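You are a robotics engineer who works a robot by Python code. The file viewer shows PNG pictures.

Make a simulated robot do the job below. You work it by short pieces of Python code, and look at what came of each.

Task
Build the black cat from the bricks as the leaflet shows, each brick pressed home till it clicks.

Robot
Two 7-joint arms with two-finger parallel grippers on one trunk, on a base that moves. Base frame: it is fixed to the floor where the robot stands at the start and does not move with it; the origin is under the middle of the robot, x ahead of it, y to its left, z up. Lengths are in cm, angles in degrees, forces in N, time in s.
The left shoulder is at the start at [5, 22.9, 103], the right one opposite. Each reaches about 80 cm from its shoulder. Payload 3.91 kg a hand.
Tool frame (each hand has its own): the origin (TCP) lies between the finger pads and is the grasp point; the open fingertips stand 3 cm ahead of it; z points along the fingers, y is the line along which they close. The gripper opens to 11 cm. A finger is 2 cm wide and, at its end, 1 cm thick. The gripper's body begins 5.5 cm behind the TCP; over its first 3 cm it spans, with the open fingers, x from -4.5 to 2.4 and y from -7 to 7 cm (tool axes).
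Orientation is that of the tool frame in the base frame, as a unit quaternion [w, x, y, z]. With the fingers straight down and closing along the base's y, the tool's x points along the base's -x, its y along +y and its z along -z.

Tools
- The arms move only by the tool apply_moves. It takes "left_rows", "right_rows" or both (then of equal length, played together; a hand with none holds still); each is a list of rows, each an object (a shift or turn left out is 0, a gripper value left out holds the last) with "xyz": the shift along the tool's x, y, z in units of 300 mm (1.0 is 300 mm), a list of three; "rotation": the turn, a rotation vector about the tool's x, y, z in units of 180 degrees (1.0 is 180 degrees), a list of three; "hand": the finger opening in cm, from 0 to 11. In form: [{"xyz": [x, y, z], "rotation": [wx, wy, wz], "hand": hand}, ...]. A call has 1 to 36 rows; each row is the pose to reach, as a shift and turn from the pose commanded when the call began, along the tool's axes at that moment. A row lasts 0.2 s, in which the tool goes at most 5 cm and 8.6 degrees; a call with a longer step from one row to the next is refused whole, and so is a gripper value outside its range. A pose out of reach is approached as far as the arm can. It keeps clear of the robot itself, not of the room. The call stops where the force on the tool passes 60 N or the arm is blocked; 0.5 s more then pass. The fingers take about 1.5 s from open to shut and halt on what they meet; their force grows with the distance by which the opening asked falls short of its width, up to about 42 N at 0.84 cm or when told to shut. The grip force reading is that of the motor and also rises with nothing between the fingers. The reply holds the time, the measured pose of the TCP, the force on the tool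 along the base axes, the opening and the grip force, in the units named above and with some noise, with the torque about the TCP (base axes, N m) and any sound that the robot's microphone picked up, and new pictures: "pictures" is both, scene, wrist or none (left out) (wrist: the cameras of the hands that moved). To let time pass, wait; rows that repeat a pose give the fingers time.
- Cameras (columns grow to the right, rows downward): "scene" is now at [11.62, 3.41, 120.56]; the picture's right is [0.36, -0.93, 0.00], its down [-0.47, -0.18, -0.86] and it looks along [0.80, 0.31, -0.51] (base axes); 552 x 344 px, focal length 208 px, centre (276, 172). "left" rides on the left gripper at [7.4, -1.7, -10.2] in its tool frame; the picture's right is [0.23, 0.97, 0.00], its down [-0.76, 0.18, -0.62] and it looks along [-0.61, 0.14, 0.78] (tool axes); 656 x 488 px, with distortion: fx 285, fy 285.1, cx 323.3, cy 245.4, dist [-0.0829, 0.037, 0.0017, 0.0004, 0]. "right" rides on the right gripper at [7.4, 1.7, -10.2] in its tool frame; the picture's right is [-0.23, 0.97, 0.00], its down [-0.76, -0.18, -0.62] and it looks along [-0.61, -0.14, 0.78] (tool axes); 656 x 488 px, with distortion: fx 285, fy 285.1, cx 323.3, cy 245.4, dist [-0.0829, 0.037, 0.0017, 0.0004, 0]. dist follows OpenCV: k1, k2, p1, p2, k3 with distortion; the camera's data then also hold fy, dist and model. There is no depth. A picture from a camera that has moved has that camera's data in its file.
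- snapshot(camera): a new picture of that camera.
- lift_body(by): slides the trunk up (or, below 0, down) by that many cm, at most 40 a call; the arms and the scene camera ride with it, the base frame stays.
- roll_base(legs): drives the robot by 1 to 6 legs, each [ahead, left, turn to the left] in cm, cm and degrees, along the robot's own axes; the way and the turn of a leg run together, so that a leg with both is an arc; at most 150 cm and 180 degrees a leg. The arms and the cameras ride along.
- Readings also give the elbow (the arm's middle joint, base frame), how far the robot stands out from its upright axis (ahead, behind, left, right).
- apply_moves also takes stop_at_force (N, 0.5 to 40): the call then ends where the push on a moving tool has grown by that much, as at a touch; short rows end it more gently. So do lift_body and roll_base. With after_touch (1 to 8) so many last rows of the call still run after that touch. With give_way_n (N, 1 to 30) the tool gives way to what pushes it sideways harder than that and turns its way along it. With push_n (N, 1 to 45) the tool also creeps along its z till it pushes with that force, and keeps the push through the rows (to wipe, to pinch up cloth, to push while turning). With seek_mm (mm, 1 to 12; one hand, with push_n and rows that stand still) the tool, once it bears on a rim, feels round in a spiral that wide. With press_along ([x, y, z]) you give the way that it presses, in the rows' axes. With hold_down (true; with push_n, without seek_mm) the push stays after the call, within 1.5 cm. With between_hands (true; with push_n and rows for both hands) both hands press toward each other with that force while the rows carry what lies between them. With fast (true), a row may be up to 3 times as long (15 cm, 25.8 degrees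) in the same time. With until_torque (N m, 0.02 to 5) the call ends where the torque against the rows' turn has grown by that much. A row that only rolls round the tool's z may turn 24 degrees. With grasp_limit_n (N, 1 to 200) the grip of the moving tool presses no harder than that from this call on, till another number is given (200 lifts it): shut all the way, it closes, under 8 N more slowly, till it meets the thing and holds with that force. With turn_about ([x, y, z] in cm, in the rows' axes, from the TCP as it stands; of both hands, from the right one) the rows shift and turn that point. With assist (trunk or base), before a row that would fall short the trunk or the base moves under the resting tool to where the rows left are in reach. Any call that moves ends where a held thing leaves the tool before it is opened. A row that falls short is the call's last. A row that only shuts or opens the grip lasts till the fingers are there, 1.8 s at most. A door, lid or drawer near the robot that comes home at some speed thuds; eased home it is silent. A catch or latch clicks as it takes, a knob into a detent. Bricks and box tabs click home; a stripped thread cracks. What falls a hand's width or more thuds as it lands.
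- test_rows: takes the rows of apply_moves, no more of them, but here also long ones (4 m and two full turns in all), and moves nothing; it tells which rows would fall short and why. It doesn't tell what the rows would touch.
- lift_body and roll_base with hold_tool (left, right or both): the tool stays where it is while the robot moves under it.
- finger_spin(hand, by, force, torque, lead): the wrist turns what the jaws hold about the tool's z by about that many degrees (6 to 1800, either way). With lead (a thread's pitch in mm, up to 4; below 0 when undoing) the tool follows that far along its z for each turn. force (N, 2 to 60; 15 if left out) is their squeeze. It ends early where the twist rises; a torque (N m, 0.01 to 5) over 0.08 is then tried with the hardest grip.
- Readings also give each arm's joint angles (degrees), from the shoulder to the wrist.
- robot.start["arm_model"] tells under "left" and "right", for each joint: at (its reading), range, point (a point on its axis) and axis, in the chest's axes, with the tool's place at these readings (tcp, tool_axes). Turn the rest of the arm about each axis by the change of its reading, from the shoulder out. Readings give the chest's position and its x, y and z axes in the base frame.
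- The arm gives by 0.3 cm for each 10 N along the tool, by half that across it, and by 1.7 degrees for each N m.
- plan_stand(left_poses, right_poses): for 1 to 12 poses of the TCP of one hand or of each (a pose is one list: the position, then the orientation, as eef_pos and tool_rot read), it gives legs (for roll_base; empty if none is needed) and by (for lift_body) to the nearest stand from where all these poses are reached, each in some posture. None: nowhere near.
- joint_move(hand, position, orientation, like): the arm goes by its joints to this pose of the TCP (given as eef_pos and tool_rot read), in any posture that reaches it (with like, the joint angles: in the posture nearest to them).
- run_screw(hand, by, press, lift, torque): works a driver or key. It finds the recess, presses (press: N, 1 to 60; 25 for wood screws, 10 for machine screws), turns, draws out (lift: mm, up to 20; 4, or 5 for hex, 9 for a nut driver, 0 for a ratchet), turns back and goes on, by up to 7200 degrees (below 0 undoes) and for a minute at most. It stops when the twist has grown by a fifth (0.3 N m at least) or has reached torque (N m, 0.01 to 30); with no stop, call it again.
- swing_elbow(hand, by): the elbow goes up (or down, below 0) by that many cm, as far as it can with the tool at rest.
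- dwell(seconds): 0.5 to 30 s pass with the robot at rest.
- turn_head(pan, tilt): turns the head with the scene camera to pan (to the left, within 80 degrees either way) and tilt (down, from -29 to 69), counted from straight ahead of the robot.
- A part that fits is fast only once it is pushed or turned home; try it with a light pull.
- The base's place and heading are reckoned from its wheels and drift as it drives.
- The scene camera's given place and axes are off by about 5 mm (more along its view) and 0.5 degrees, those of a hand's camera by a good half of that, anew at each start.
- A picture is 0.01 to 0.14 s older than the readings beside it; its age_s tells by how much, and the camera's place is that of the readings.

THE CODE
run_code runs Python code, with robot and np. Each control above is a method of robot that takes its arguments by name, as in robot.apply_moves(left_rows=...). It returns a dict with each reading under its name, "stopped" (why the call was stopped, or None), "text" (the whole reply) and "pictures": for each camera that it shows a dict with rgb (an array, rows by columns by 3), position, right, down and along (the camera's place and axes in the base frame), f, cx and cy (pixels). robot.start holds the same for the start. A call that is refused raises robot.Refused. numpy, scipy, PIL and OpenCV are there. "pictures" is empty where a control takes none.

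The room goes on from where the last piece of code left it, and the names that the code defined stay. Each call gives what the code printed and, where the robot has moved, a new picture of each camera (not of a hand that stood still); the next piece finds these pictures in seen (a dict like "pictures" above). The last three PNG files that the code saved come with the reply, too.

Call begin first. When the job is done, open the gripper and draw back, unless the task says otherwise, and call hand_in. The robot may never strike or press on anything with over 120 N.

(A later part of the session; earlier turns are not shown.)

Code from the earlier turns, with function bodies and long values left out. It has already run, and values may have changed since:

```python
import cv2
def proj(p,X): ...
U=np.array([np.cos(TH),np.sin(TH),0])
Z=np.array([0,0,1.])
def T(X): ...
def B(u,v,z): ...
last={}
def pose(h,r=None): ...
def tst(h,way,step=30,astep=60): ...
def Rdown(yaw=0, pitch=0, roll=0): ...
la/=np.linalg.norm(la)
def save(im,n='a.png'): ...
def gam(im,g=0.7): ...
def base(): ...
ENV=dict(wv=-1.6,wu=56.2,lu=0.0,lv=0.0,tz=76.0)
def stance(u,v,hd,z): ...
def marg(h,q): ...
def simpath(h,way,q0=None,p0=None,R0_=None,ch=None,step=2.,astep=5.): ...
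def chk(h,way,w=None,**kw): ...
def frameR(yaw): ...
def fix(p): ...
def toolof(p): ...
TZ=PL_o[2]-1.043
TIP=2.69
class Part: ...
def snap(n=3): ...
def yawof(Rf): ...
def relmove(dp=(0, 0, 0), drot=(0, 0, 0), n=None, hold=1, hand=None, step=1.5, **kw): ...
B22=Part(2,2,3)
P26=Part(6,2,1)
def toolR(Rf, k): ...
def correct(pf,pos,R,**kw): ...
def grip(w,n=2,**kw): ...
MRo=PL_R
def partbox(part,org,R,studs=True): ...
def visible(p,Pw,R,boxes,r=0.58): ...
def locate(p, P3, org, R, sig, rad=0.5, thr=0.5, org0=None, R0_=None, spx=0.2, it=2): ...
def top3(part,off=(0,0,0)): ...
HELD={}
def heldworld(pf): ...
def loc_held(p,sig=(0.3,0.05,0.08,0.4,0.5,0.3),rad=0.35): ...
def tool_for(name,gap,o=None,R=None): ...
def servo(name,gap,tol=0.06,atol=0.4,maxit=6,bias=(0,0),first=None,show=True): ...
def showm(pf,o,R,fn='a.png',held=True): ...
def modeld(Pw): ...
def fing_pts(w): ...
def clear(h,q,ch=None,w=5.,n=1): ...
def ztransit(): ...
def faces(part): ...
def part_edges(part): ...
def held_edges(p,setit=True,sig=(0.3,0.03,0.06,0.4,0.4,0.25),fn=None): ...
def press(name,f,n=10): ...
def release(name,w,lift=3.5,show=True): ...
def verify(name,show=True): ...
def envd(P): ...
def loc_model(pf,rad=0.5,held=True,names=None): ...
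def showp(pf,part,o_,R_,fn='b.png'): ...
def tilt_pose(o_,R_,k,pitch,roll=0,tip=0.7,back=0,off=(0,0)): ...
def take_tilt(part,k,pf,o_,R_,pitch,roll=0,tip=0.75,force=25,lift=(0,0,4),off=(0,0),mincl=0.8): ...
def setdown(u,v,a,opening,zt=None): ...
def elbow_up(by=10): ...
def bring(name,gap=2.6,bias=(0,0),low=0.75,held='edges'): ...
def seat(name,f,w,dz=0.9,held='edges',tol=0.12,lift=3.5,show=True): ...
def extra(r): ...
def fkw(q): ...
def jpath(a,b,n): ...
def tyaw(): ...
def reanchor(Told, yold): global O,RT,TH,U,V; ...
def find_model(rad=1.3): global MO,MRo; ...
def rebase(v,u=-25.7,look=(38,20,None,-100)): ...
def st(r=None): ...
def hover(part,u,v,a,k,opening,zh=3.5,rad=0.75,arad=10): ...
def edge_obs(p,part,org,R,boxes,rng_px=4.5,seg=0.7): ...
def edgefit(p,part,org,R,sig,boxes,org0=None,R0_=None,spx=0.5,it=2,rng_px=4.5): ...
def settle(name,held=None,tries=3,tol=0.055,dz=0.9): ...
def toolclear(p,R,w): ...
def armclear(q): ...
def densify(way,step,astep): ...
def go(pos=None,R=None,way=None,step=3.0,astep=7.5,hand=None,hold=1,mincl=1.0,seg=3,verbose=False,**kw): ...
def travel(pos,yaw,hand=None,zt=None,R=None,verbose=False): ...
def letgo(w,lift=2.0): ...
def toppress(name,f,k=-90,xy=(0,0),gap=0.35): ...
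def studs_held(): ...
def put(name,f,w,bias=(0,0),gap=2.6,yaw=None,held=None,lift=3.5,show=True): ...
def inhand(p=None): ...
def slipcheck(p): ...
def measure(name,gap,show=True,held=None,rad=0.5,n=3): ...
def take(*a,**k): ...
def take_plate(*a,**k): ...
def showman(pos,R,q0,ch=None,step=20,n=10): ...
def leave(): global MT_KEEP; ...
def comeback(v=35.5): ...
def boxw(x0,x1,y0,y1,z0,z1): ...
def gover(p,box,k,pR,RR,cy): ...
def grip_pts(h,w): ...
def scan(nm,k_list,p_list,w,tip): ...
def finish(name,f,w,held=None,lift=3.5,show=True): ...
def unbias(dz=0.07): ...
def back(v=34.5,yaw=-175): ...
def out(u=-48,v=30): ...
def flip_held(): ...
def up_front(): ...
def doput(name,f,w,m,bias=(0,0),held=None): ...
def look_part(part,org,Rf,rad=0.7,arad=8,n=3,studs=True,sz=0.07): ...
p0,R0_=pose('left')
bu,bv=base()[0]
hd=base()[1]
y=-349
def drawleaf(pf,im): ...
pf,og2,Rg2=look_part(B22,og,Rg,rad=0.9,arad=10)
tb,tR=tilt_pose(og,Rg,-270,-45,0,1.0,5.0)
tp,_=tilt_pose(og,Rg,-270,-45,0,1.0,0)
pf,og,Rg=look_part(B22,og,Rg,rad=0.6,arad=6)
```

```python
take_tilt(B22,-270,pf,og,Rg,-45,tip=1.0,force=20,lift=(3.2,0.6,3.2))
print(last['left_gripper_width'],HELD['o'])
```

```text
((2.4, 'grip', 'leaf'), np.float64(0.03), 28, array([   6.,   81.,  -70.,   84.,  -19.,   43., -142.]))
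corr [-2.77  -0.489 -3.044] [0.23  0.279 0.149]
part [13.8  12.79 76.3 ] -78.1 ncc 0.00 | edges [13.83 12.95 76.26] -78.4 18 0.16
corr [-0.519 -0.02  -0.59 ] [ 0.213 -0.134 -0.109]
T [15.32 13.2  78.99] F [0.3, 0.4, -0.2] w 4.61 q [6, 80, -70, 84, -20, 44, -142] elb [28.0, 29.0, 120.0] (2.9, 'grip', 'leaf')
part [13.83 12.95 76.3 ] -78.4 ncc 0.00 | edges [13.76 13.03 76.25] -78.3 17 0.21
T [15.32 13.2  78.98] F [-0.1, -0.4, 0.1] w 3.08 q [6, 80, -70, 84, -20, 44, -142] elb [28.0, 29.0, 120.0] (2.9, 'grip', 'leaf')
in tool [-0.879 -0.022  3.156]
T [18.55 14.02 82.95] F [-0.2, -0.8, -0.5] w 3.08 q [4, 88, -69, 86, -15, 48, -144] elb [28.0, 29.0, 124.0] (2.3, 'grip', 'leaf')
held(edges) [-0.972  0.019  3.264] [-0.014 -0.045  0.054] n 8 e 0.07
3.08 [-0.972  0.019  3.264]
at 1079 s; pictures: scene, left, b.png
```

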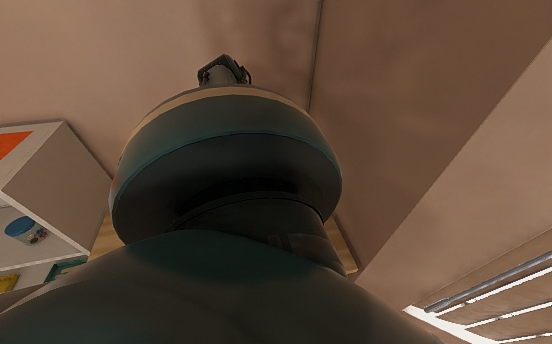

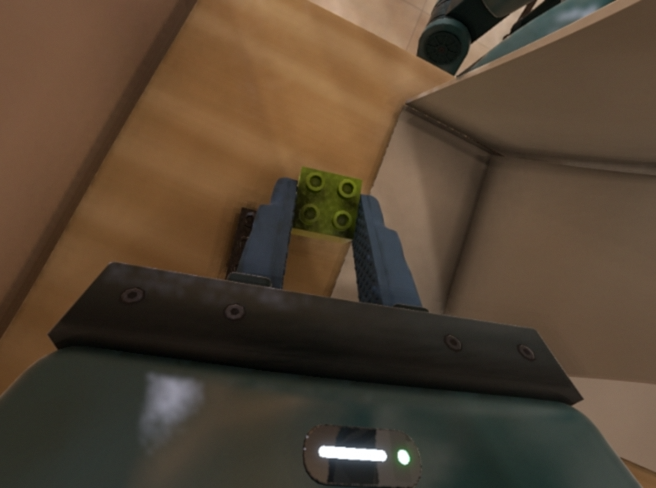

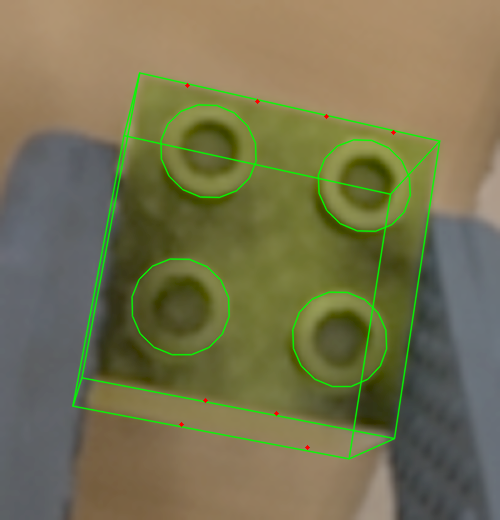

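```python
y=-348.3
go(way=[(B(22,13.5,87),Rdown(y,-40)),(B(25,12.5,91),Rdown(y,-28)),(B(30,13,96),Rdown(y,-10))],step=2,astep=5); st()
for (u,v) in ((33,33),(35,33),(33,31)):
  for yy in (-360,-340,-315,-290,-270):
    a=yy+270; Rt=frameR(a)*HELD['R'].inv(); tp=B(u,v,TZ)-Rt.apply(HELD['o'])
    print(u,v,yy,chk('left',[(B(33,22,96),Rdown((y+yy)/2,-15)),(np.r_[tp[:2],92],Rdown(yy,-35)),(tp+Z*4,Rt),(tp,Rt)],w=4.6))
```

```text
T [30.02 12.8  95.88] F [-1.0, -0.7, -0.2] w 3.08 q [-3, 118, -56, 103, -40, 34, -114] elb [26.0, 29.0, 139.0] (6.3, 'grip', 'leaf')
33 33 -360 ((0.7, 'grip', 'model'), np.float64(7.36), 1, array([  58.,   89., -146.,   63.,   -7.,   66., -171.]))
33 33 -340 ((2.4, 'grip', 'model'), np.float64(6.12), 2, array([ -31.,   61.,  -23.,   23.,  -28.,   90., -165.]))
33 33 -315 ((6.1, 'grip', 'leaf'), np.float64(3.03), 1, array([ -39.,   69.,  -55.,   39.,   27.,   78., -165.]))
33 33 -290 ((0.6, 'fore', 'leaf'), np.float64(0.0), 1, array([ 119.,  144., -145.,   57.,  -41.,   65., -126.]))
33 33 -270 ((0.7, 'fore', 'leaf'), np.float64(2.3), 1, array([ 111.,  146., -146.,   68.,  -30.,   48., -115.]))
35 33 -360 ((0.6, 'grip', 'model'), np.float64(7.07), 1, array([ -23.,   57.,   13.,   19.,  -84.,  100., -171.]))
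35 33 -340 ((2.0, 'elbow', 'leaf'), np.float64(4.23), 1, array([ -27.,   62.,  -31.,   19.,  -24.,   92., -166.]))
35 33 -315 ((4.9, 'elbow', 'leaf'), np.float64(1.86), 1, array([ -30.,   65.,  -64.,   25.,   28.,   85., -162.]))
35 33 -290 ((0.7, 'fore', 'leaf'), np.float64(0.0), 2, array([ 124.,  142., -144.,   49.,  -44.,   69., -126.]))
35 33 -270 ((0.5, 'fore', 'leaf'), np.float64(0.87), 1, array([ 113.,  146., -146.,   65.,  -26.,   48., -120.]))
33 31 -360 ((-0.5, 'grip', 'model'), np.float64(5.54), 1, array([ -19.,   60.,  -13.,   22.,  -60.,   96., -171.]))
33 31 -340 ((0.7, 'grip', 'model'), np.float64(5.14), 1, array([ -21.,   67.,  -58.,   26.,   -1.,   87., -168.]))
33 31 -315 ((5.8, 'grip', 'model'), np.float64(1.96), 1, array([ -32.,   72.,  -65.,   42.,   32.,   77., -166.]))
33 31 -290 ((0.5, 'fore', 'leaf'), np.float64(0.02), 1, array([ 120.,  144., -145.,   59.,  -43.,   63., -122.]))
33 31 -270 ((0.4, 'fore', 'leaf'), np.float64(1.87), 1, array([ 112.,  146., -146.,   71.,  -32.,   45., -113.]))
at 1083 s; pictures: scene, left
```

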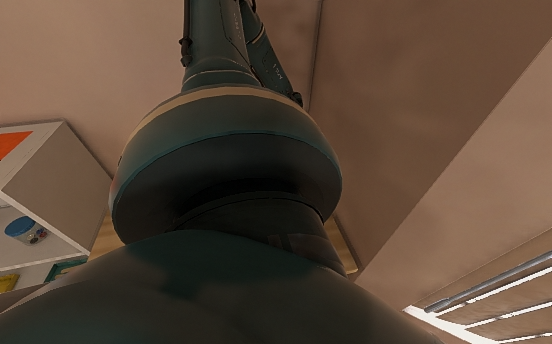

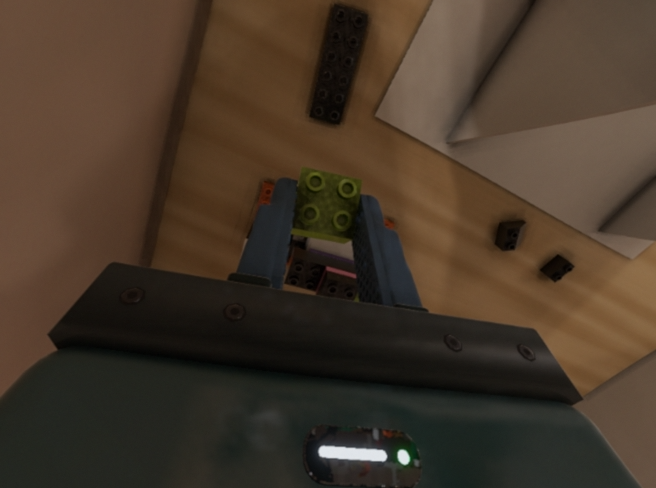

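```python
for (u,v) in ((44,36),(46,38),(45,42),(42,42)):
  for yy in (-225,-200,-180,-150,-120):
    a=yy+270; Rt=frameR(a)*HELD['R'].inv(); tp=B(u,v,TZ)-Rt.apply(HELD['o'])
    way=[(B(33,18,97),Rdown(-300)),(B(38,25,97),Rdown(-240)),(B(41,32,95),Rdown(yy)),(np.r_[tp[:2],88],Rdown(yy,-25)),(tp+Z*4,Rt),(tp,Rt)]
    print(u,v,yy,chk('left',way,w=4.6))
```

```text
44 36 -225 ((0.6, 'fore', 'leaf'), np.float64(1.9), 1, array([ 111.,  146., -146.,   71.,    7.,   13., -115.]))
44 36 -200 ((0.1, 'fore', 'leaf'), np.float64(5.67), 1, array([ 109.,  146., -146.,   85.,    0.,  -14.,  -90.]))
44 36 -180 ((3.7, 'fore', 'leaf'), np.float64(0.03), 1, array([  41.,   83., -146.,   89.,  -10.,  -49.,   21.]))
44 36 -150 ((2.2, 'grip', 'model'), np.float64(0.03), 19, array([ -9.,  87., -77.,  86.,  32., -46.,  -5.]))
44 36 -120 ((1.4, 'grip', 'model'), np.float64(0.03), 2, array([ -45.,   73.,  -13.,   71., -124.,   65.,  151.]))
46 38 -225 ((0.5, 'fore', 'leaf'), np.float64(0.77), 1, array([ 114.,  146., -146.,   63.,   -4.,   20., -106.]))
46 38 -200 ((0.2, 'fore', 'leaf'), np.float64(2.27), 1, array([ 111.,  146., -146.,   78.,  -29.,  -10.,  -61.]))
46 38 -180 ((-0.8, 'fore', 'leaf'), np.float64(1.72), 1, array([ 115.,  146., -146.,   84.,    4.,  -33.,  -83.]))
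46 38 -150 ((4.0, 'grip', 'model'), np.float64(0.03), 19, array([ -2.,  86., -88.,  81.,  31., -41.,  -3.]))
46 38 -120 ((3.7, 'grip', 'model'), np.float64(0.03), 2, array([ -46.,   73.,  -13.,   67., -123.,   61.,  148.]))
45 42 -225 ((1.4, 'fore', 'leaf'), np.float64(2.41), 1, array([ 110.,  146., -146.,   60.,   10.,   25., -116.]))
45 42 -200 ((1.4, 'fore', 'leaf'), np.float64(3.89), 1, array([ 106.,  146., -146.,   75.,   -4.,   -3.,  -83.]))
45 42 -180 ((0.2, 'fore', 'leaf'), np.float64(3.02), 1, array([ 109.,  146., -146.,   84.,    5.,  -28.,  -79.]))
45 42 -150 ((5.4, 'grip', 'leaf'), np.float64(0.03), 9, array([  36.,   84., -138.,   83.,   23.,  -38.,   14.]))
45 42 -120 ((5.4, 'grip', 'leaf'), np.float64(0.03), 1, array([ -54.,   77.,  -19.,   70., -118.,   52.,  155.]))
42 42 -225 ((1.8, 'fore', 'leaf'), np.float64(9.51), 1, array([ 105.,  146., -146.,   67.,  -11.,   18.,  -96.]))
42 42 -200 ((2.1, 'fore', 'leaf'), np.float64(13.89), 1, array([  97.,  146., -146.,   85.,   -9.,   -8.,  -75.]))
42 42 -180 ((0.4, 'fore', 'leaf'), np.float64(4.58), 1, array([ 104.,  146., -146.,   91.,    5.,  -32.,  -76.]))
42 42 -150 ((3.7, 'fore', 'leaf'), np.float64(0.03), 3, array([  42.,   84., -144.,   89.,   21.,  -43.,   17.]))
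42 42 -120 ((5.4, 'grip', 'leaf'), np.float64(0.12), 1, array([-58.,  80., -18.,  78.,  59., -52., -17.]))
at 1083 s; pictures: none, as the robot has not moved
```

```python
out_=[]
for (u,v) in ((28.5,20),(28.5,15),(29,10),(29,29),(31,31),(46,38),(47,36),(47,40),(48,32),(47,28)):
  for yy in (-400,-380,-330,-310,-290,-270,-165,-150,-135,-110,-90):
    a=yy+270; Rt=frameR(a)*HELD['R'].inv(); tp=B(u,v,TZ)-Rt.apply(HELD['o'])
    if toolclear(tp,Rt,4.6)[0]<2: continue
    t2=T(tp)
    if u<33: way=[(B(31,15,97),Rdown(-348+(yy+348)*0.5)),(B(max(31,t2[0]),t2[1],96),Rdown(yy)),(B(max(30,t2[0]),t2[1],90),Rdown(yy,-25)),(tp+Z*4,Rt),(tp,Rt)]
    else: way=[(B(33,18,97),Rdown(-300)),(B(38,25,97),Rdown(-240)),(B(42,32,95),Rdown(yy)),(np.r_[tp[:2],88],Rdown(yy,-25)),(tp+Z*4,Rt),(tp,Rt)]
    c=chk('left',way,w=4.6)
    if c[0][0]>1.5 and c[1]<0.1 and c[2]>6: print(u,v,yy,c)
```

```text
46 38 -150 ((4.0, 'grip', 'model'), np.float64(0.03), 19, array([ -3.,  86., -87.,  81.,  31., -41.,  -3.]))
47 36 -165 ((4.1, 'grip', 'model'), np.float64(0.03), 17, array([  33.,   85., -130.,   82.,   12.,  -40.,    8.]))
47 36 -150 ((2.0, 'grip', 'model'), np.float64(0.03), 19, array([-28.,  85., -56.,  79.,  35., -42., -12.]))
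47 40 -150 ((5.2, 'grip', 'bwall'), np.float64(0.03), 19, array([  11.,   86., -106.,   79.,   29.,  -37.,    2.]))
at 1083 s; pictures: none, as the robot has not moved
```

```python
u,v,yy=47,36.5,-165
a=yy+270; Rt=frameR(a)*HELD['R'].inv(); tp=B(u,v,TZ)-Rt.apply(HELD['o'])
go(way=[(B(33,18,97),Rdown(-300)),(B(38,25,97),Rdown(-240)),(B(42,32,95),Rdown(yy))]); st()
print(chk('left',[(np.r_[tp[:2],88],Rdown(yy,-25)),(tp+Z*4,Rt),(tp,Rt)],w=4.6))
go(way=[(np.r_[tp[:2],88],Rdown(yy,-25)),(tp+Z*4,Rt)],astep=5,step=2,verbose=True)
print(armclear(last['left_joint angles']))
held_edges(snap(),sig=(0.2,0.1,0.2,1,2,1),fn='b.png')
```

```text
T [41.93 32.13 95.11] F [0.2, -0.6, 0.2] w 3.08 q [-18, 119, -86, 90, 29, 31, -9] elb [26.0, 26.0, 139.0] (4.6, 'grip', 'bwall')
((4.6, 'grip', 'model'), np.float64(0.03), 13, array([  37.,   86., -134.,   83.,   10.,  -40.,   10.]))
T [44.12 34.58 90.82] F [-0.6, -1.1, 0.9] w 3.08 q [-6, 113, -92, 92, 34, 7, -18] elb [27.0, 30.0, 136.0] (5.6, 'grip', 'bwall')
T [45.41 36.07 86.9 ] F [0.9, 0.3, 0.5] w 3.08 q [25, 106, -113, 92, 23, -17, -16] elb [27.0, 34.0, 132.0] (6.4, 'grip', 'model')
T [45.39 36.19 84.41] F [0.4, 1.1, -0.8] w 3.08 q [35, 99, -124, 92, 12, -36, -4] elb [28.0, 33.0, 128.0] (5.3, 'grip', 'model')
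T [45.44 36.   83.13] F [0.5, -0.5, 0.1] w 3.08 q [34, 95, -125, 91, 10, -41, 1] elb [29.0, 32.0, 127.0] (4.8, 'grip', 'model')
(6.6, 'fore', 'leaf')
held(edges) [-1.094  0.017  3.431] [ 0.043 -2.154 -0.011] n 9 e 0.24
at 1096 s; pictures: scene, left, b.png
```

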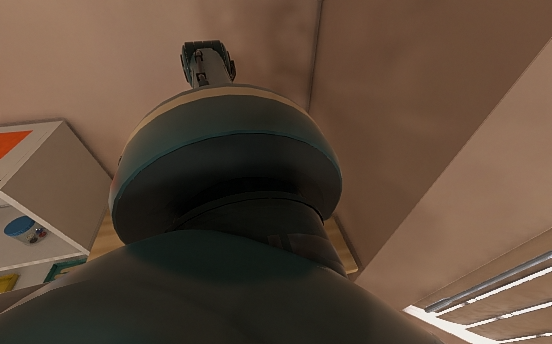

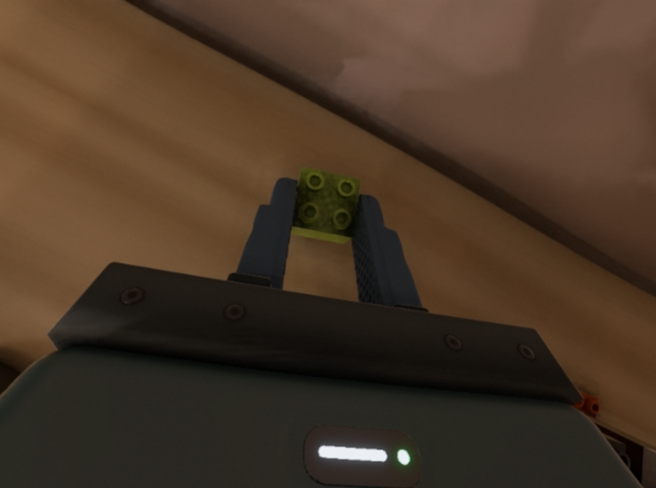

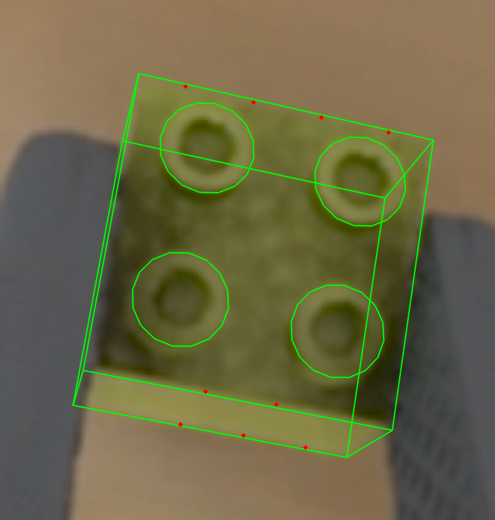

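```python
Rt=frameR(a)*HELD['R'].inv(); tp=B(u,v,TZ)-Rt.apply(HELD['o'])
go(tp+Z*1.2,Rt,step=1.2); st()
r=relmove(-Z*1.9,n=10,hold=0,stop_at_force=2.5); st(); assert r['stopped']
r=grip(4.6,2); extra(r); HELD.clear()
r=relmove(Z*4,step=1.2); extra(r)
go(way=[(np.r_[tp[:2],87],Rdown(yy,-25)),(B(43,35,90),Rdown(yy+10,0))],astep=5,step=2); st()
go(way=[(B(43,35,90),Rdown(-110)),(B(46.5,36.5,87),Rdown(-75))]); st()
h=look_part(B22,B(47,36.5,TZ),frameR(15),rad=0.9,arad=10); showp(h[0],B22,h[1],h[2])
```

```text
T [45.19 36.11 80.53] F [0.5, 0.6, -0.8] w 3.08 q [32, 88, -127, 86, 11, -44, 6] elb [29.0, 30.0, 124.0] (4.7, 'grip', 'model')
STOPPED stopped in row 10 (left hand): the force on the tool changed by as much as was asked; the commanded pose now lies on the row's line, as far along as the tool got
T [45.26 36.32 79.21] F [-0.7, 0.3, 1.0] w 3.08 q [31, 85, -128, 83, 11, -43, 9] elb [28.0, 30.0, 122.0] (4.8, 'grip', 'model')
T [42.92 34.88 89.91] F [0.3, -0.1, 0.4] w 4.61 q [-22, 109, -85, 82, 36, 31, -6] elb [27.0, 27.0, 134.0] (4.2, 'grip', 'bwall')
T [46.57 36.56 86.84] F [-0.8, -0.7, -0.9] w 4.61 q [-41, 100, -71, 65, 38, 39, 77] elb [29.0, 28.0, 128.0] (3.1, 'grip', 'bwall')
part [47.19 36.82 76.3 ] 15.0 ncc 0.87 | edges [47.19 36.84 76.28] 14.8 18 0.41
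at 1109 s; pictures: scene, left, b.png
```

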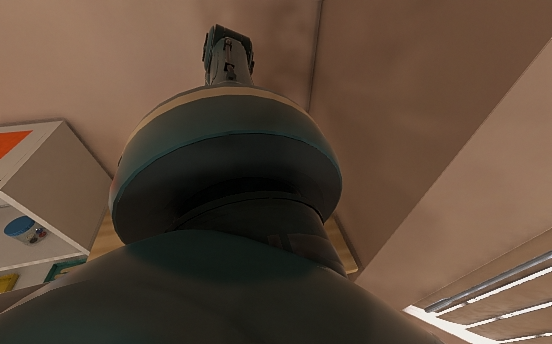

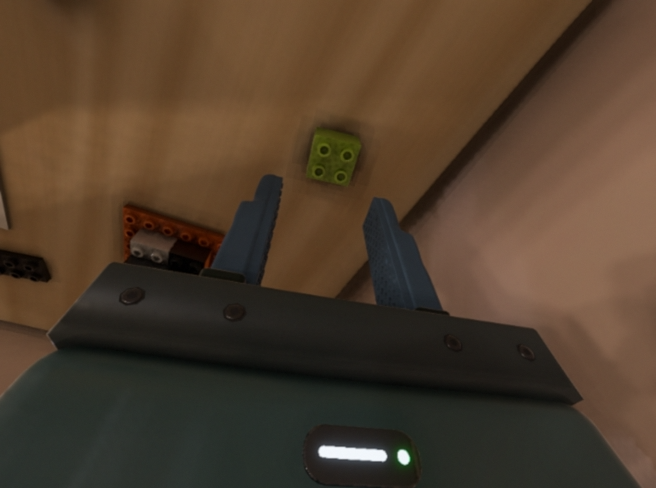

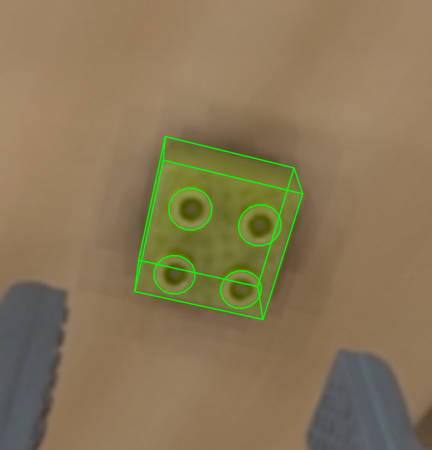

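```python
go(h[1]+Z*(TIP+3.6),toolR(h[2],-90),step=1.5); st()
h=look_part(B22,h[1],h[2])
take(B22,-90,*h,tip=0.3,studs=True); print(HELD['o'],HELD.get('ref'),last['left_gripper_width'])
tp,tR=tool_for('g2',2.8); print(T(tp),yawof(MRo))
p0,R0_=pose('left')
print(chk('left',[(np.r_[p0[:2],93.5],R0_),(np.r_[tp[:2],93.5],tR),(tp-Z*2.8,tR)]))
```

```text
T [47.27 36.69 82.55] F [0.2, 0.5, 0.2] w 4.61 q [-40, 90, -64, 56, 25, 37, 84] elb [29.0, 31.0, 124.0] (2.5, 'grip', 'bwall')
part [47.14 36.64 76.3 ] 15.0 ncc 0.80 | edges [47.17 36.6  76.28] 14.8 18 0.25
((2.6, 'grip', 'bwall'), np.float64(0.0), 28, array([-35.,  83., -61.,  48.,  10.,  36.,  92.]))
corr [-0.051 -0.065 -2.728] [ 0.238  0.308 -0.3  ]
part [47.24 36.69 76.3 ] 13.9 ncc 0.82 | edges [47.26 36.67 76.3 ] 14.5 14 0.13
corr [ 0.079  0.04  -0.535] [-0.14   0.011 -0.038]
T [47.09 36.61 79.26] F [0.1, 0.0, -0.5] w 4.61 q [-34, 83, -62, 48, 10, 36, 92] elb [28.0, 33.0, 121.0] (2.6, 'grip', 'bwall')
part [47.11 36.63 76.3 ] 14.5 ncc 0.81 | edges [47.1  36.58 76.3 ] 14.6 14 0.09
in tool [ 0.071 -0.026  2.856] [ 0.005 -0.126  0.151]
held(edges) [0.049 0.001 2.878] [-0.079 -0.055  0.004] n 10 e 0.12
T [47.15 36.43 83.27] F [0.3, -0.4, 0.3] w 3.11 q [-41, 92, -64, 57, 26, 37, 84] elb [28.0, 31.0, 125.0] (2.6, 'grip', 'bwall')
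held(edges) [ 0.057 -0.002  2.881] [-0.066 -0.054 -0.016] n 10 e 0.05
[ 0.057 -0.002  2.881] [ 0.051 -0.007  0.   ] 3.11
[39.409 15.445 90.94 ] 5.166628626208649
((2.7, 'grip', 'bwall'), np.float64(0.0), 3, array([-63., 126., -41.,  83.,  38.,  29.,  87.]))
at 1115 s; pictures: scene, left, b.png
```

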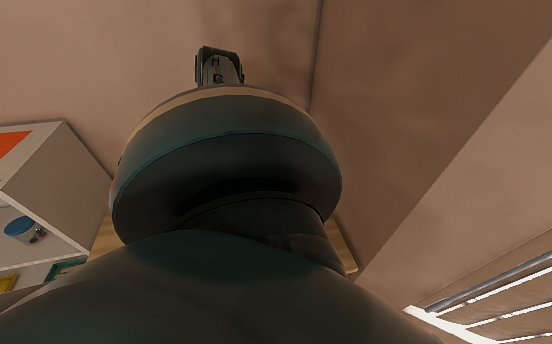

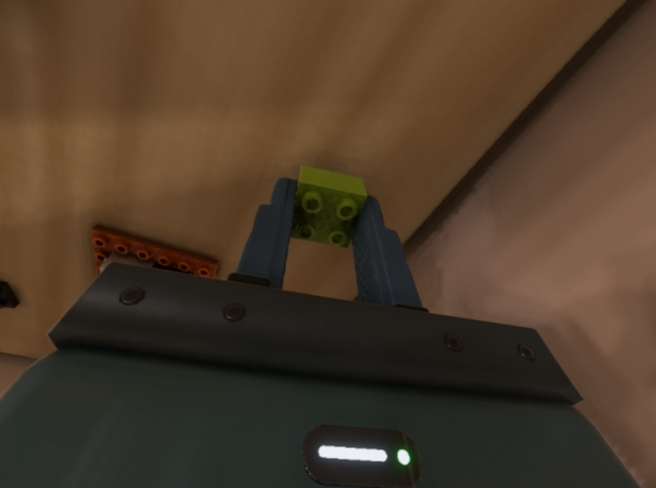

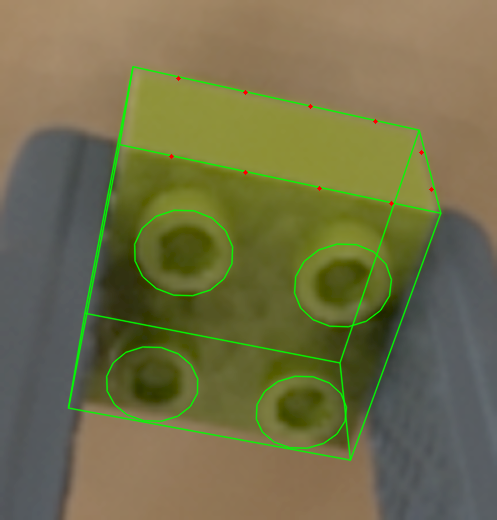

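```python
travel(B(42,26,93.5),-85); st()
elbow_up(6)
p0,R0_=pose('left')
print(chk('left',[(np.r_[tp[:2],93.5],tR),(tp-Z*2.8,tR)]))
print(tst('left',[(np.r_[tp[:2],93.5],tR),(tp-Z*2.8,tR)]))
```

```text
T [42.2  25.82 93.61] F [0.3, -0.7, -0.7] w 3.11 q [-43, 122, -66, 88, 42, 34, 70] elb [25.0, 20.0, 137.0] (7.6, 'grip', 'bwall')
elbow [ 25.033  19.726 136.52 ] -> [ 25.717  25.494 138.09 ]
T [42.25 25.85 93.59] F [0.3, 0.0, -1.0] w 3.11 q [-20, 118, -73, 88, 12, 28, 92] elb [26.0, 25.0, 138.0] (7.8, 'grip', 'bwall')
((6.1, 'grip', 'model'), np.float64(0.0), 16, array([-50., 118., -39.,  83.,   6.,  25., 110.]))
every row is in reach
at 1120 s; pictures: scene, left
```

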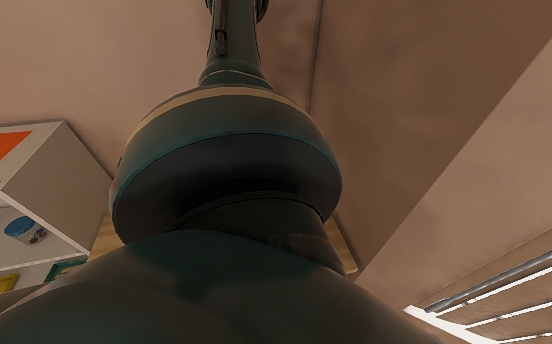

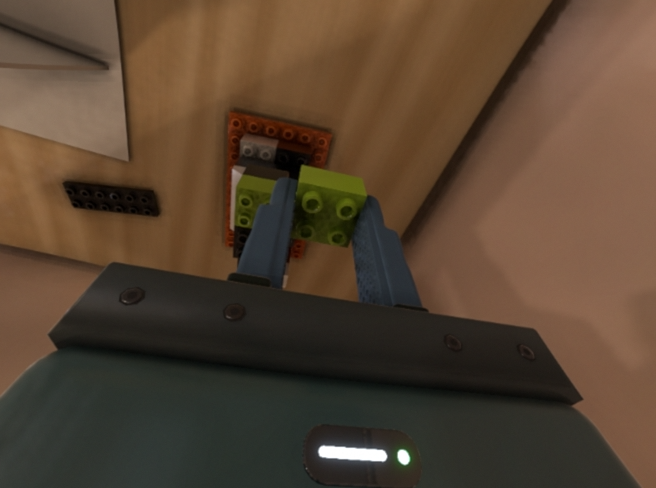

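```python
tp,tR=tool_for('g2',2.8)
travel(tp+MRo.apply([0.3,0,0]),yawof(MRo)-90,R=tR); st()
m=measure('g2',2.8,show=False,rad=0.7)
m=servo('g2',2.4,first=m,tol=0.1,maxit=2,bias=(0.28,0))
```

```text
T [39.53 15.32 90.91] F [0.3, -0.6, -0.2] w 3.11 q [-45, 122, -45, 86, 8, 27, 109] elb [25.0, 19.0, 136.0] (9.0, 'grip', 'model')
model [39.097 17.005 76.903] yaw 5.02 n 11/11 e 0.21
  >> g2 offset [0.052 0.271 2.822] rot [-0.07  0.22 -0.06]
model [39.193 16.967 77.03 ] yaw 5.19 n 11/11 e 0.18
  >> g2 offset [0.192 0.007 2.606] rot [-0.03  0.24 -0.1 ]
model [39.139 17.014 76.974] yaw 5.02 n 11/11 e 0.30
  >> g2 offset [0.294 0.096 2.374] rot [-0.24 -0.23 -0.04]
at 1124 s; pictures: scene, left, a.png
```

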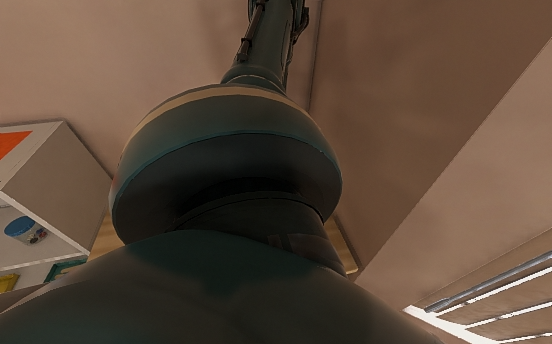

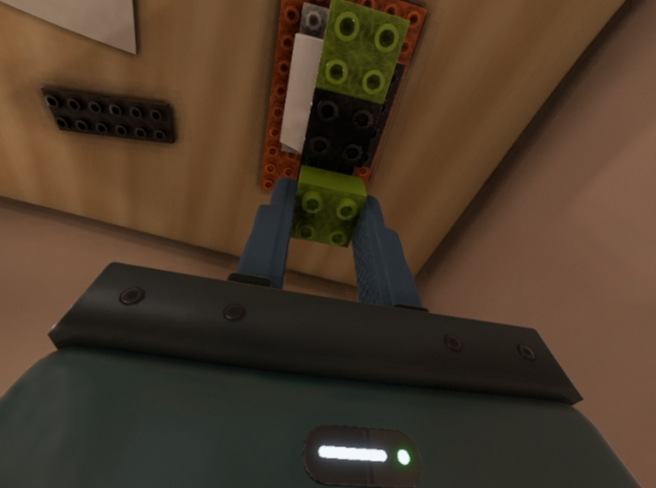

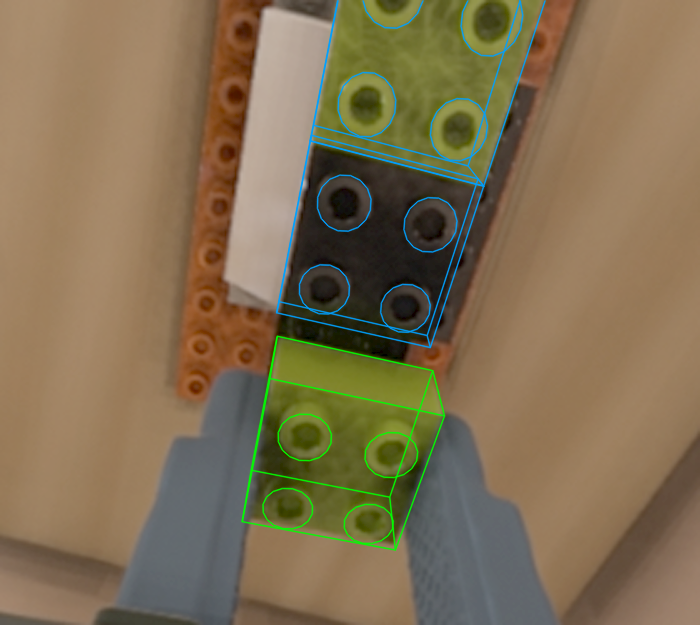

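```python
m=servo('g2',1.3,first=m,tol=0.12,maxit=1,bias=(0.25,0),show=False)
print(doput('g2',21,4.4,m,bias=(0.08,0)))
```

```text
model [39.11  16.935 76.968] yaw 5.18 n 11/11 e 0.22
  >> g2 offset [0.118 0.023 1.272] rot [ 0.24 -0.35  0.41]
model [39.116 17.002 77.047] yaw 5.19 n 9/9 e 0.33
  >> g2 offset [ 0.157 -0.102  0.816] rot [-0.11  0.09  0.03]
model [39.102 16.988 77.042] yaw 5.10 n 10/10 e 0.22
  >> g2 offset [ 0.158 -0.091  0.81 ] rot [-0.06  0.14  0.12]
model [39.11  16.933 77.007] yaw 5.07 n 11/11 e 0.19
  >> g2 offset [0.097 0.038 0.815] rot [-0.04  0.1   0.07]
STOPPED stopped in row 6 (left hand): the force on the tool changed by as much as was asked; the commanded pose now lies on the row's line, as far along as the tool got
model [39.209 17.038 76.995] yaw 5.22 n 10/10 e 0.25
  >> g2 offset [ 0.066 -0.015  0.529] rot [0.02 0.17 0.02]
STOPPED stopped in row 6 (left hand): the force on the tool changed by as much as was asked; the commanded pose now lies on the row's line, as far along as the tool got
model [39.217 16.975 77.065] yaw 5.21 n 10/10 e 0.21
  >> g2 offset [-0.027 -0.025  0.407] rot [-0.03  0.1   0.03]
T [39.34 15.31 88.63] F [-0.3, 1.5, 2.6] w 3.11 q [-50, 119, -40, 84, 7, 25, 110] elb [25.0, 18.0, 134.0] (6.4, 'grip', 'model')
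T [39.25 15.31 88.2 ] F [-1.4, 2.4, 19.8] w 3.11 q [-52, 118, -38, 83, 7, 25, 110] elb [26.0, 19.0, 134.0] (6.2, 'grip', 'model')
  * ['heard: click']
model [39.194 17.011 76.941] yaw 5.21 n 10/10 e 0.22
  >> g2 offset [-0.028 -0.021  0.083] rot [0.1  0.04 0.04]
unload [-0.61, -0.04, 3.27] [-0.4, -0.2, 3.1] None
T [39.19 15.48 91.71] F [0.9, -1.1, 0.5] w 4.42 q [-43, 123, -47, 87, 9, 26, 108] elb [24.0, 19.0, 137.0] (9.7, 'grip', 'model')
model [39.112 16.949 76.963] yaw 5.19 n 11/11 e 0.15
  verify g2 [ 0.005  0.002 -0.08 ] [ 0.042  0.594 -0.08 ] 12 0.09
True
at 1140 s; pictures: scene, left, a.png
```

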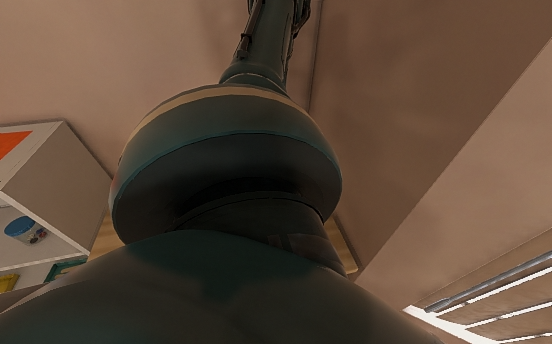

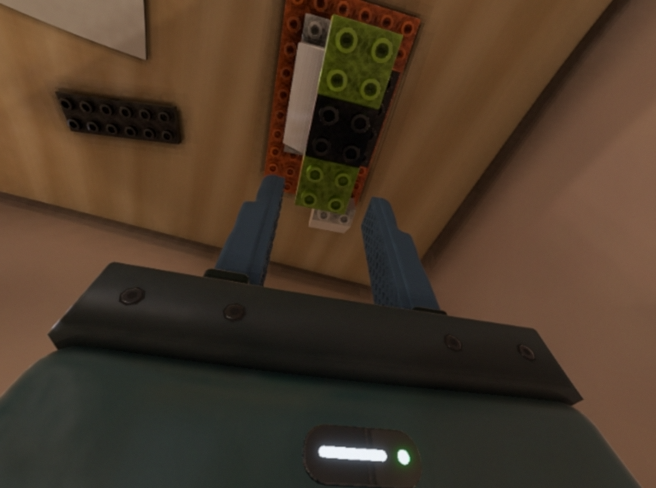

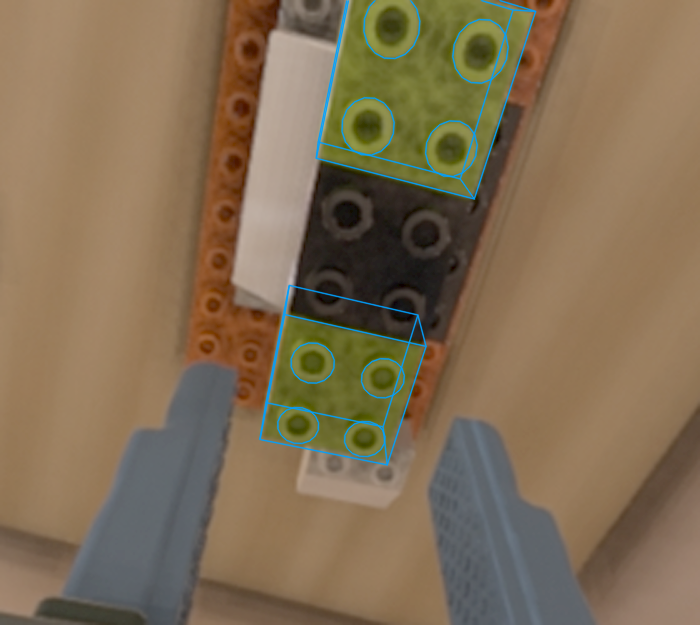

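```python
pf,op,Rp=look_part(P26,B(22,11.2,TZ),frameR(-80),rad=0.8,arad=5); showp(pf,P26,op,Rp)
y=yawof(Rp)-270; print(y)
for pitch in (0,-6,-12,-18):
  for ox in (0,-2,-3.5):
    tp,tR=tilt_pose(op,Rp,-270,pitch,0,0.1+abs(np.sin(np.radians(pitch))),0,(ox,0))
    way=[(B(36,15,96),Rdown(-170)),(B(33,14,96),Rdown(-270)),(B(30,13,96),Rdown(y)),(tp+Z*8+U*3,tR),(tp+Z*3+U*0.5,tR),(tp,tR)]
    o=simpath('left',way); 
    print(pitch,ox,toolclear(tp,tR,4.4),min(armclear(q) for q,e in o),chk('left',way,w=4.4))
```

```text
part [21.99 11.23 76.3 ] -80.0 ncc 0.83 | edges [22.33 11.36 76.31] -81.1 31 0.56
-350.0000113415741
0 0 (0.8, 'wrist', 'leaf') (-1.4, 'fore', 'leaf') ((-1.4, 'fore', 'leaf'), np.float64(0.01), 23, array([  -1.,   84.,  -52.,  101., -114.,   41.,  -56.]))
0 -2 (1.6, 'wrist', 'leaf') (0.0, 'fore', 'leaf') ((0.0, 'fore', 'leaf'), np.float64(0.01), 23, array([  -1.,   85.,  -53.,   98., -109.,   38.,  -60.]))
0 -3.5 (2.5, 'wrist', 'leaf') (1.2, 'fore', 'leaf') ((1.2, 'fore', 'leaf'), np.float64(0.01), 23, array([   0.,   86.,  -55.,   96., -106.,   37.,  -64.]))
-6 0 (1.8, 'wrist', 'leaf') (0.2, 'fore', 'leaf') ((0.2, 'fore', 'leaf'), np.float64(0.01), 23, array([   2.,   85.,  -56.,   98., -100.,   35.,  -68.]))
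-6 -2 (2.9, 'wrist', 'leaf') (1.7, 'fore', 'leaf') ((1.7, 'fore', 'leaf'), np.float64(0.01), 23, array([  3.,  86., -58.,  95., -94.,  34., -74.]))
-6 -3.5 (3.9, 'wrist', 'leaf') (2.8, 'fore', 'leaf') ((2.8, 'fore', 'leaf'), np.float64(0.01), 23, array([  4.,  87., -60.,  93., -90.,  33., -79.]))
-12 0 (3.1, 'wrist', 'leaf') (1.8, 'fore', 'leaf') ((1.8, 'fore', 'leaf'), np.float64(0.01), 23, array([  6.,  86., -62.,  94., -83.,  33., -84.]))
-12 -2 (4.5, 'wrist', 'leaf') (3.3, 'fore', 'leaf') ((3.3, 'fore', 'leaf'), np.float64(0.01), 23, array([  8.,  86., -64.,  91., -76.,  32., -91.]))
-12 -3.5 (5.1, 'grip', 'model') (4.5, 'fore', 'leaf') ((4.3, 'grip', 'leaf'), np.float64(0.01), 23, array([  9.,  87., -66.,  89., -72.,  33., -97.]))
-18 0 (4.8, 'wrist', 'leaf') (3.4, 'fore', 'leaf') ((3.4, 'fore', 'leaf'), np.float64(0.01), 23, array([  12.,   86.,  -68.,   90.,  -65.,   33., -102.]))
-18 -2 (5.6, 'grip', 'model') (4.9, 'fore', 'leaf') ((4.3, 'grip', 'leaf'), np.float64(0.01), 23, array([  13.,   86.,  -70.,   87.,  -59.,   34., -108.]))
-18 -3.5 (4.2, 'grip', 'model') (6.0, 'fore', 'leaf') ((4.2, 'grip', 'model'), np.float64(0.01), 23, array([  14.,   86.,  -72.,   84.,  -55.,   35., -113.]))
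at 1140 s; pictures: b.png
```

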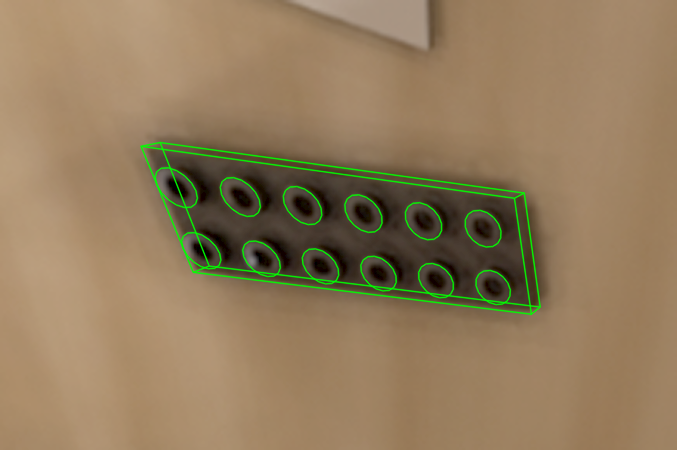

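```python
PP,OX=-8,-3.0
tp,tR=tilt_pose(op,Rp,-270,PP,0,0.25,0,(OX,0))
go(way=[(B(39,15.5,94.5),Rdown(-88)),(B(36,15,96),Rdown(-170)),(B(33,14,96),Rdown(-270)),(B(30,13,96),Rdown(y))],hand=4.5); st()
elbow_up(3)
way=[(tp+Z*8+U*3,tR),(tp+Z*3.2+U*0.5,tR)]
print(chk('left',way+[(tp,tR)],w=4.5))
go(way=way,step=2); st(); print(armclear(last['left_joint angles']))
pf,op,Rp=look_part(P26,op,Rp,rad=0.7,arad=4); showp(pf,P26,op,Rp)
```

```text
T [29.98 12.97 95.9 ] F [0.0, -0.1, -0.5] w 4.53 q [9, 116, -60, 110, -74, 37, -86] elb [26.0, 31.0, 138.0] (5.4, 'grip', 'leaf')
elbow [ 26.089  31.238 138.41 ] -> [ 24.544  26.724 141.22 ]
T [29.97 12.95 95.93] F [0.1, -0.2, 0.6] w 4.53 q [-10, 122, -52, 110, -58, 27, -94] elb [25.0, 27.0, 141.0] (5.4, 'grip', 'leaf')
((3.0, 'fore', 'leaf'), np.float64(0.0), 28, array([-21.,  85., -33.,  92., -88.,  35., -83.]))
T [25.97 11.83 82.45] F [-0.4, -0.8, -0.1] w 4.53 q [-19, 93, -38, 97, -80, 32, -84] elb [29.0, 29.0, 126.0] (3.4, 'wrist', 'leaf')
(3.8, 'fore', 'leaf')
part [22.13 11.32 76.3 ] -80.0 ncc 0.67 | edges [22.18 11.28 76.21] -79.9 21 0.22
at 1157 s; pictures: scene, left, b.png
```

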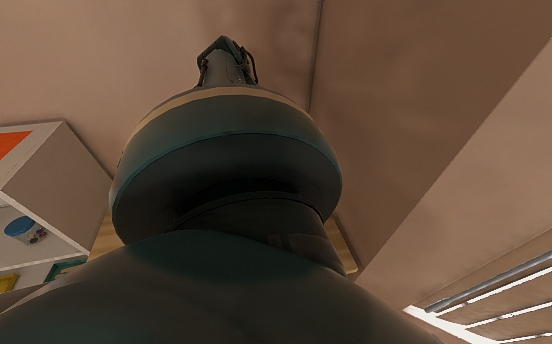

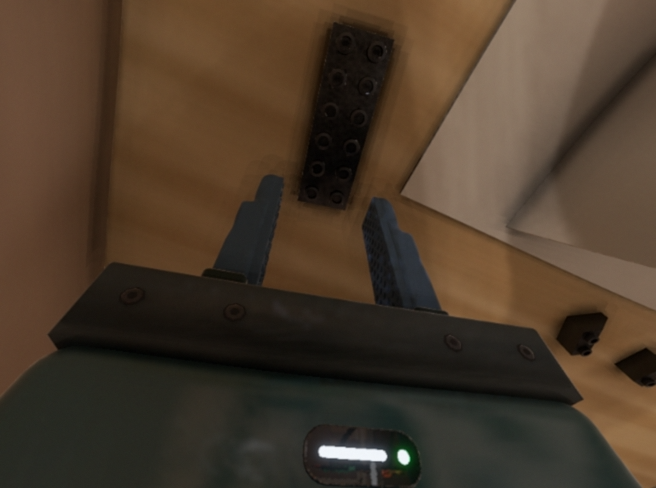

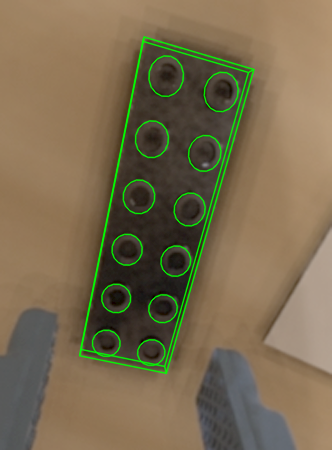

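```python
correct(pf,*tilt_pose(op,Rp,-270,PP,0,1.1,0,(OX,0)),step=1.0,hold=2,stop_at_force=5); assert not last['stopped']
pf,op,Rp=look_part(P26,op,Rp,0.4,3)
correct(pf,*tilt_pose(op,Rp,-270,PP,0,0.65,0,(OX,0)),step=0.3,hold=1,stop_at_force=4)
r=relmove(-Z*1.0,n=10,hold=0,stop_at_force=2); st(); assert r['stopped']
r=relmove(Z*0.07,hold=2); st()
pf,op,Rp=look_part(P26,op,Rp,0.4,3,sz=0.15)
r=grip(0,2,grasp_limit_n=20); extra(r); st()
t_,Rt=toolof(pf); Ho=Rt.inv().apply(op-t_); HR=Rt.inv()*Rp; print('in tool',Ho); Ho[1]=0.02
HELD.clear(); HELD.update(part=P26,o=Ho,R=HR,o0=Ho.copy(),R0=HR,k=-270)
r=relmove(Z*1.5,step=0.7); st()
held_edges(snap(),sig=(0.2,0.1,0.2,1,2,1),fn='b.png')
Rt=frameR(0)*HELD['R'].inv(); tp=B(28.7,17.8,TZ)-Rt.apply(HELD['o']); print(T(tp))
way=[(B(27.5,13,81),Rdown(-335,PP)),(B(28.5,17,81),Rdown(-295,PP)),(tp+Z*1.6,Rt)]
print(chk('left',way+[(tp,Rt)],w=4.5), chk('left',way+[(B(28.7,17.8,82),Rdown(-270)),(B(28.7,17.8,79),Rdown(-270))],w=4.5))
```

```text
corr [-0.451  0.098 -2.345] [0.063 0.068 0.048]
part [22.12 11.27 76.3 ] -80.1 ncc 0.64 | edges [22.03 11.18 76.33] -79.9 21 0.16
corr [-0.115 -0.066 -0.251] [0.001 0.051 0.079]
STOPPED stopped in row 9 (left hand): the force on the tool changed by as much as was asked; the commanded pose now lies on the row's line, as far along as the tool got
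T [25.27 11.99 79.19] F [0.6, 0.0, 0.2] w 4.53 q [-18, 85, -36, 92, -86, 35, -84] elb [28.0, 30.0, 122.0] (3.0, 'fore', 'leaf')
T [25.27 11.97 79.19] F [-0.4, 1.2, 0.3] w 4.53 q [-18, 85, -36, 92, -86, 35, -84] elb [28.0, 30.0, 122.0] (3.1, 'fore', 'leaf')
part [22.14 11.19 76.3 ] -79.9 ncc 0.65 | edges [22.2  11.17 76.09] -79.8 21 0.13
T [25.27 11.86 79.19] F [0.7, -0.1, 0.2] w 3.13 q [-18, 85, -36, 92, -86, 35, -84] elb [28.0, 30.0, 122.0] (3.1, 'fore', 'leaf')
in tool [2.762 0.025 3.359]
T [25.34 12.   80.71] F [0.1, -0.2, -1.4] w 3.13 q [-19, 89, -37, 95, -83, 33, -84] elb [28.0, 29.0, 124.0] (3.2, 'fore', 'leaf')
held(edges) [2.752 0.024 3.42 ] [0.015 0.154 0.007] n 15 e 0.11
[28.731 21.011 79.293]
((1.8, 'grip', 'prop1'), np.float64(0.03), 14, array([-52., 101., -34.,  99., -57.,  -6., -25.])) ((1.7, 'grip', 'model'), np.float64(0.03), 1, array([-65., 104., -15.,  96., -88.,  10.,  11.]))
at 1165 s; pictures: scene, left, b.png
```

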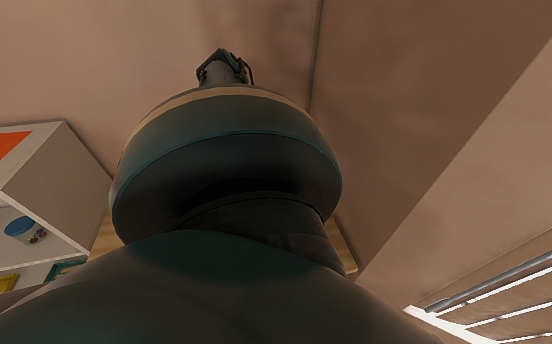

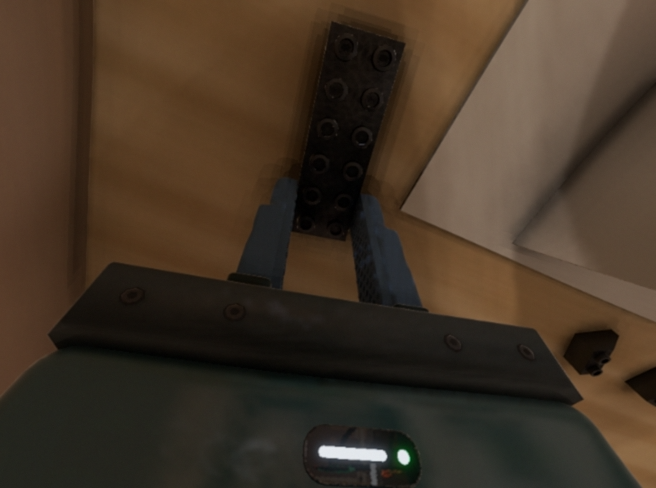

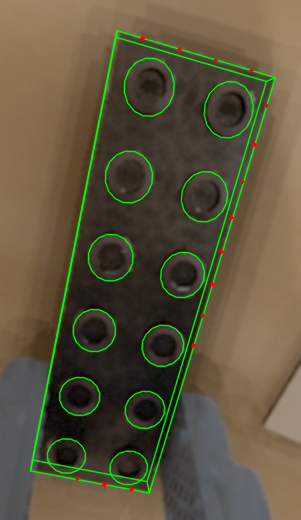

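```python
for (u,v,a) in ((28.7,14.5,0),(28.7,13,0),(28.7,13,-20),(28.7,12,-35),(29,11,-50),(29.5,10,-60)):
    Rt=frameR(a)*HELD['R'].inv(); tp=B(u,v,TZ)-Rt.apply(HELD['o'])
    way=[(B(27.5,12.5,81),Rdown((-350+a-270)/2,PP)),(tp+Z*1.6,Rt),(tp,Rt)]
    print(u,v,a,chk('left',way,w=4.5), chk('left',way+[(tp+Z*3,Rt),(B(u,v,82),Rdown(a-270)),(B(u,v,79),Rdown(a-270))],w=4.5))
```

```text
28.7 14.5 0 ((1.6, 'grip', 'model'), np.float64(0.03), 38, array([ -24.,   95.,  -50.,   98., -111.,    8.,   24.])) ((1.6, 'grip', 'model'), np.float64(0.03), 22, array([-43.,  87., -14.,  93., -99.,  33.,   6.]))
28.7 13 0 ((1.7, 'grip', 'model'), np.float64(0.03), 39, array([ -26.,   94.,  -44.,   97., -105.,   11.,   17.])) ((1.7, 'grip', 'model'), np.float64(0.03), 32, array([ -32.,   84.,  -21.,   91., -100.,   37.,    5.]))
28.7 13 -20 ((0.9, 'grip', 'model'), np.float64(0.02), 39, array([-27.,  94., -43.,  92., -73.,  13., -35.])) ((0.9, 'grip', 'model'), np.float64(0.02), 11, array([ -43.,   75.,   -1.,   92., -107.,   46.,  -18.]))
28.7 12 -35 ((0.4, 'grip', 'model'), np.float64(0.02), 43, array([-23.,  91., -42.,  88., -66.,  20., -58.])) ((0.4, 'grip', 'model'), np.float64(0.02), 27, array([ -34.,   79.,  -13.,   90., -103.,   43.,  -32.]))
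29 11 -50 ((0.6, 'grip', 'model'), np.float64(0.0), 45, array([-20.,  88., -39.,  83., -67.,  28., -75.])) ((0.6, 'grip', 'model'), np.float64(0.02), 39, array([ -23.,   81.,  -24.,   89., -101.,   42.,  -47.]))
29.5 10 -60 ((0.3, 'grip', 'model'), np.float64(0.0), 46, array([-17.,  85., -36.,  79., -70.,  36., -85.])) ((0.3, 'grip', 'model'), np.float64(0.01), 46, array([ -16.,   80.,  -30.,   86., -100.,   44.,  -59.]))
at 1165 s; pictures: none, as the robot has not moved
```

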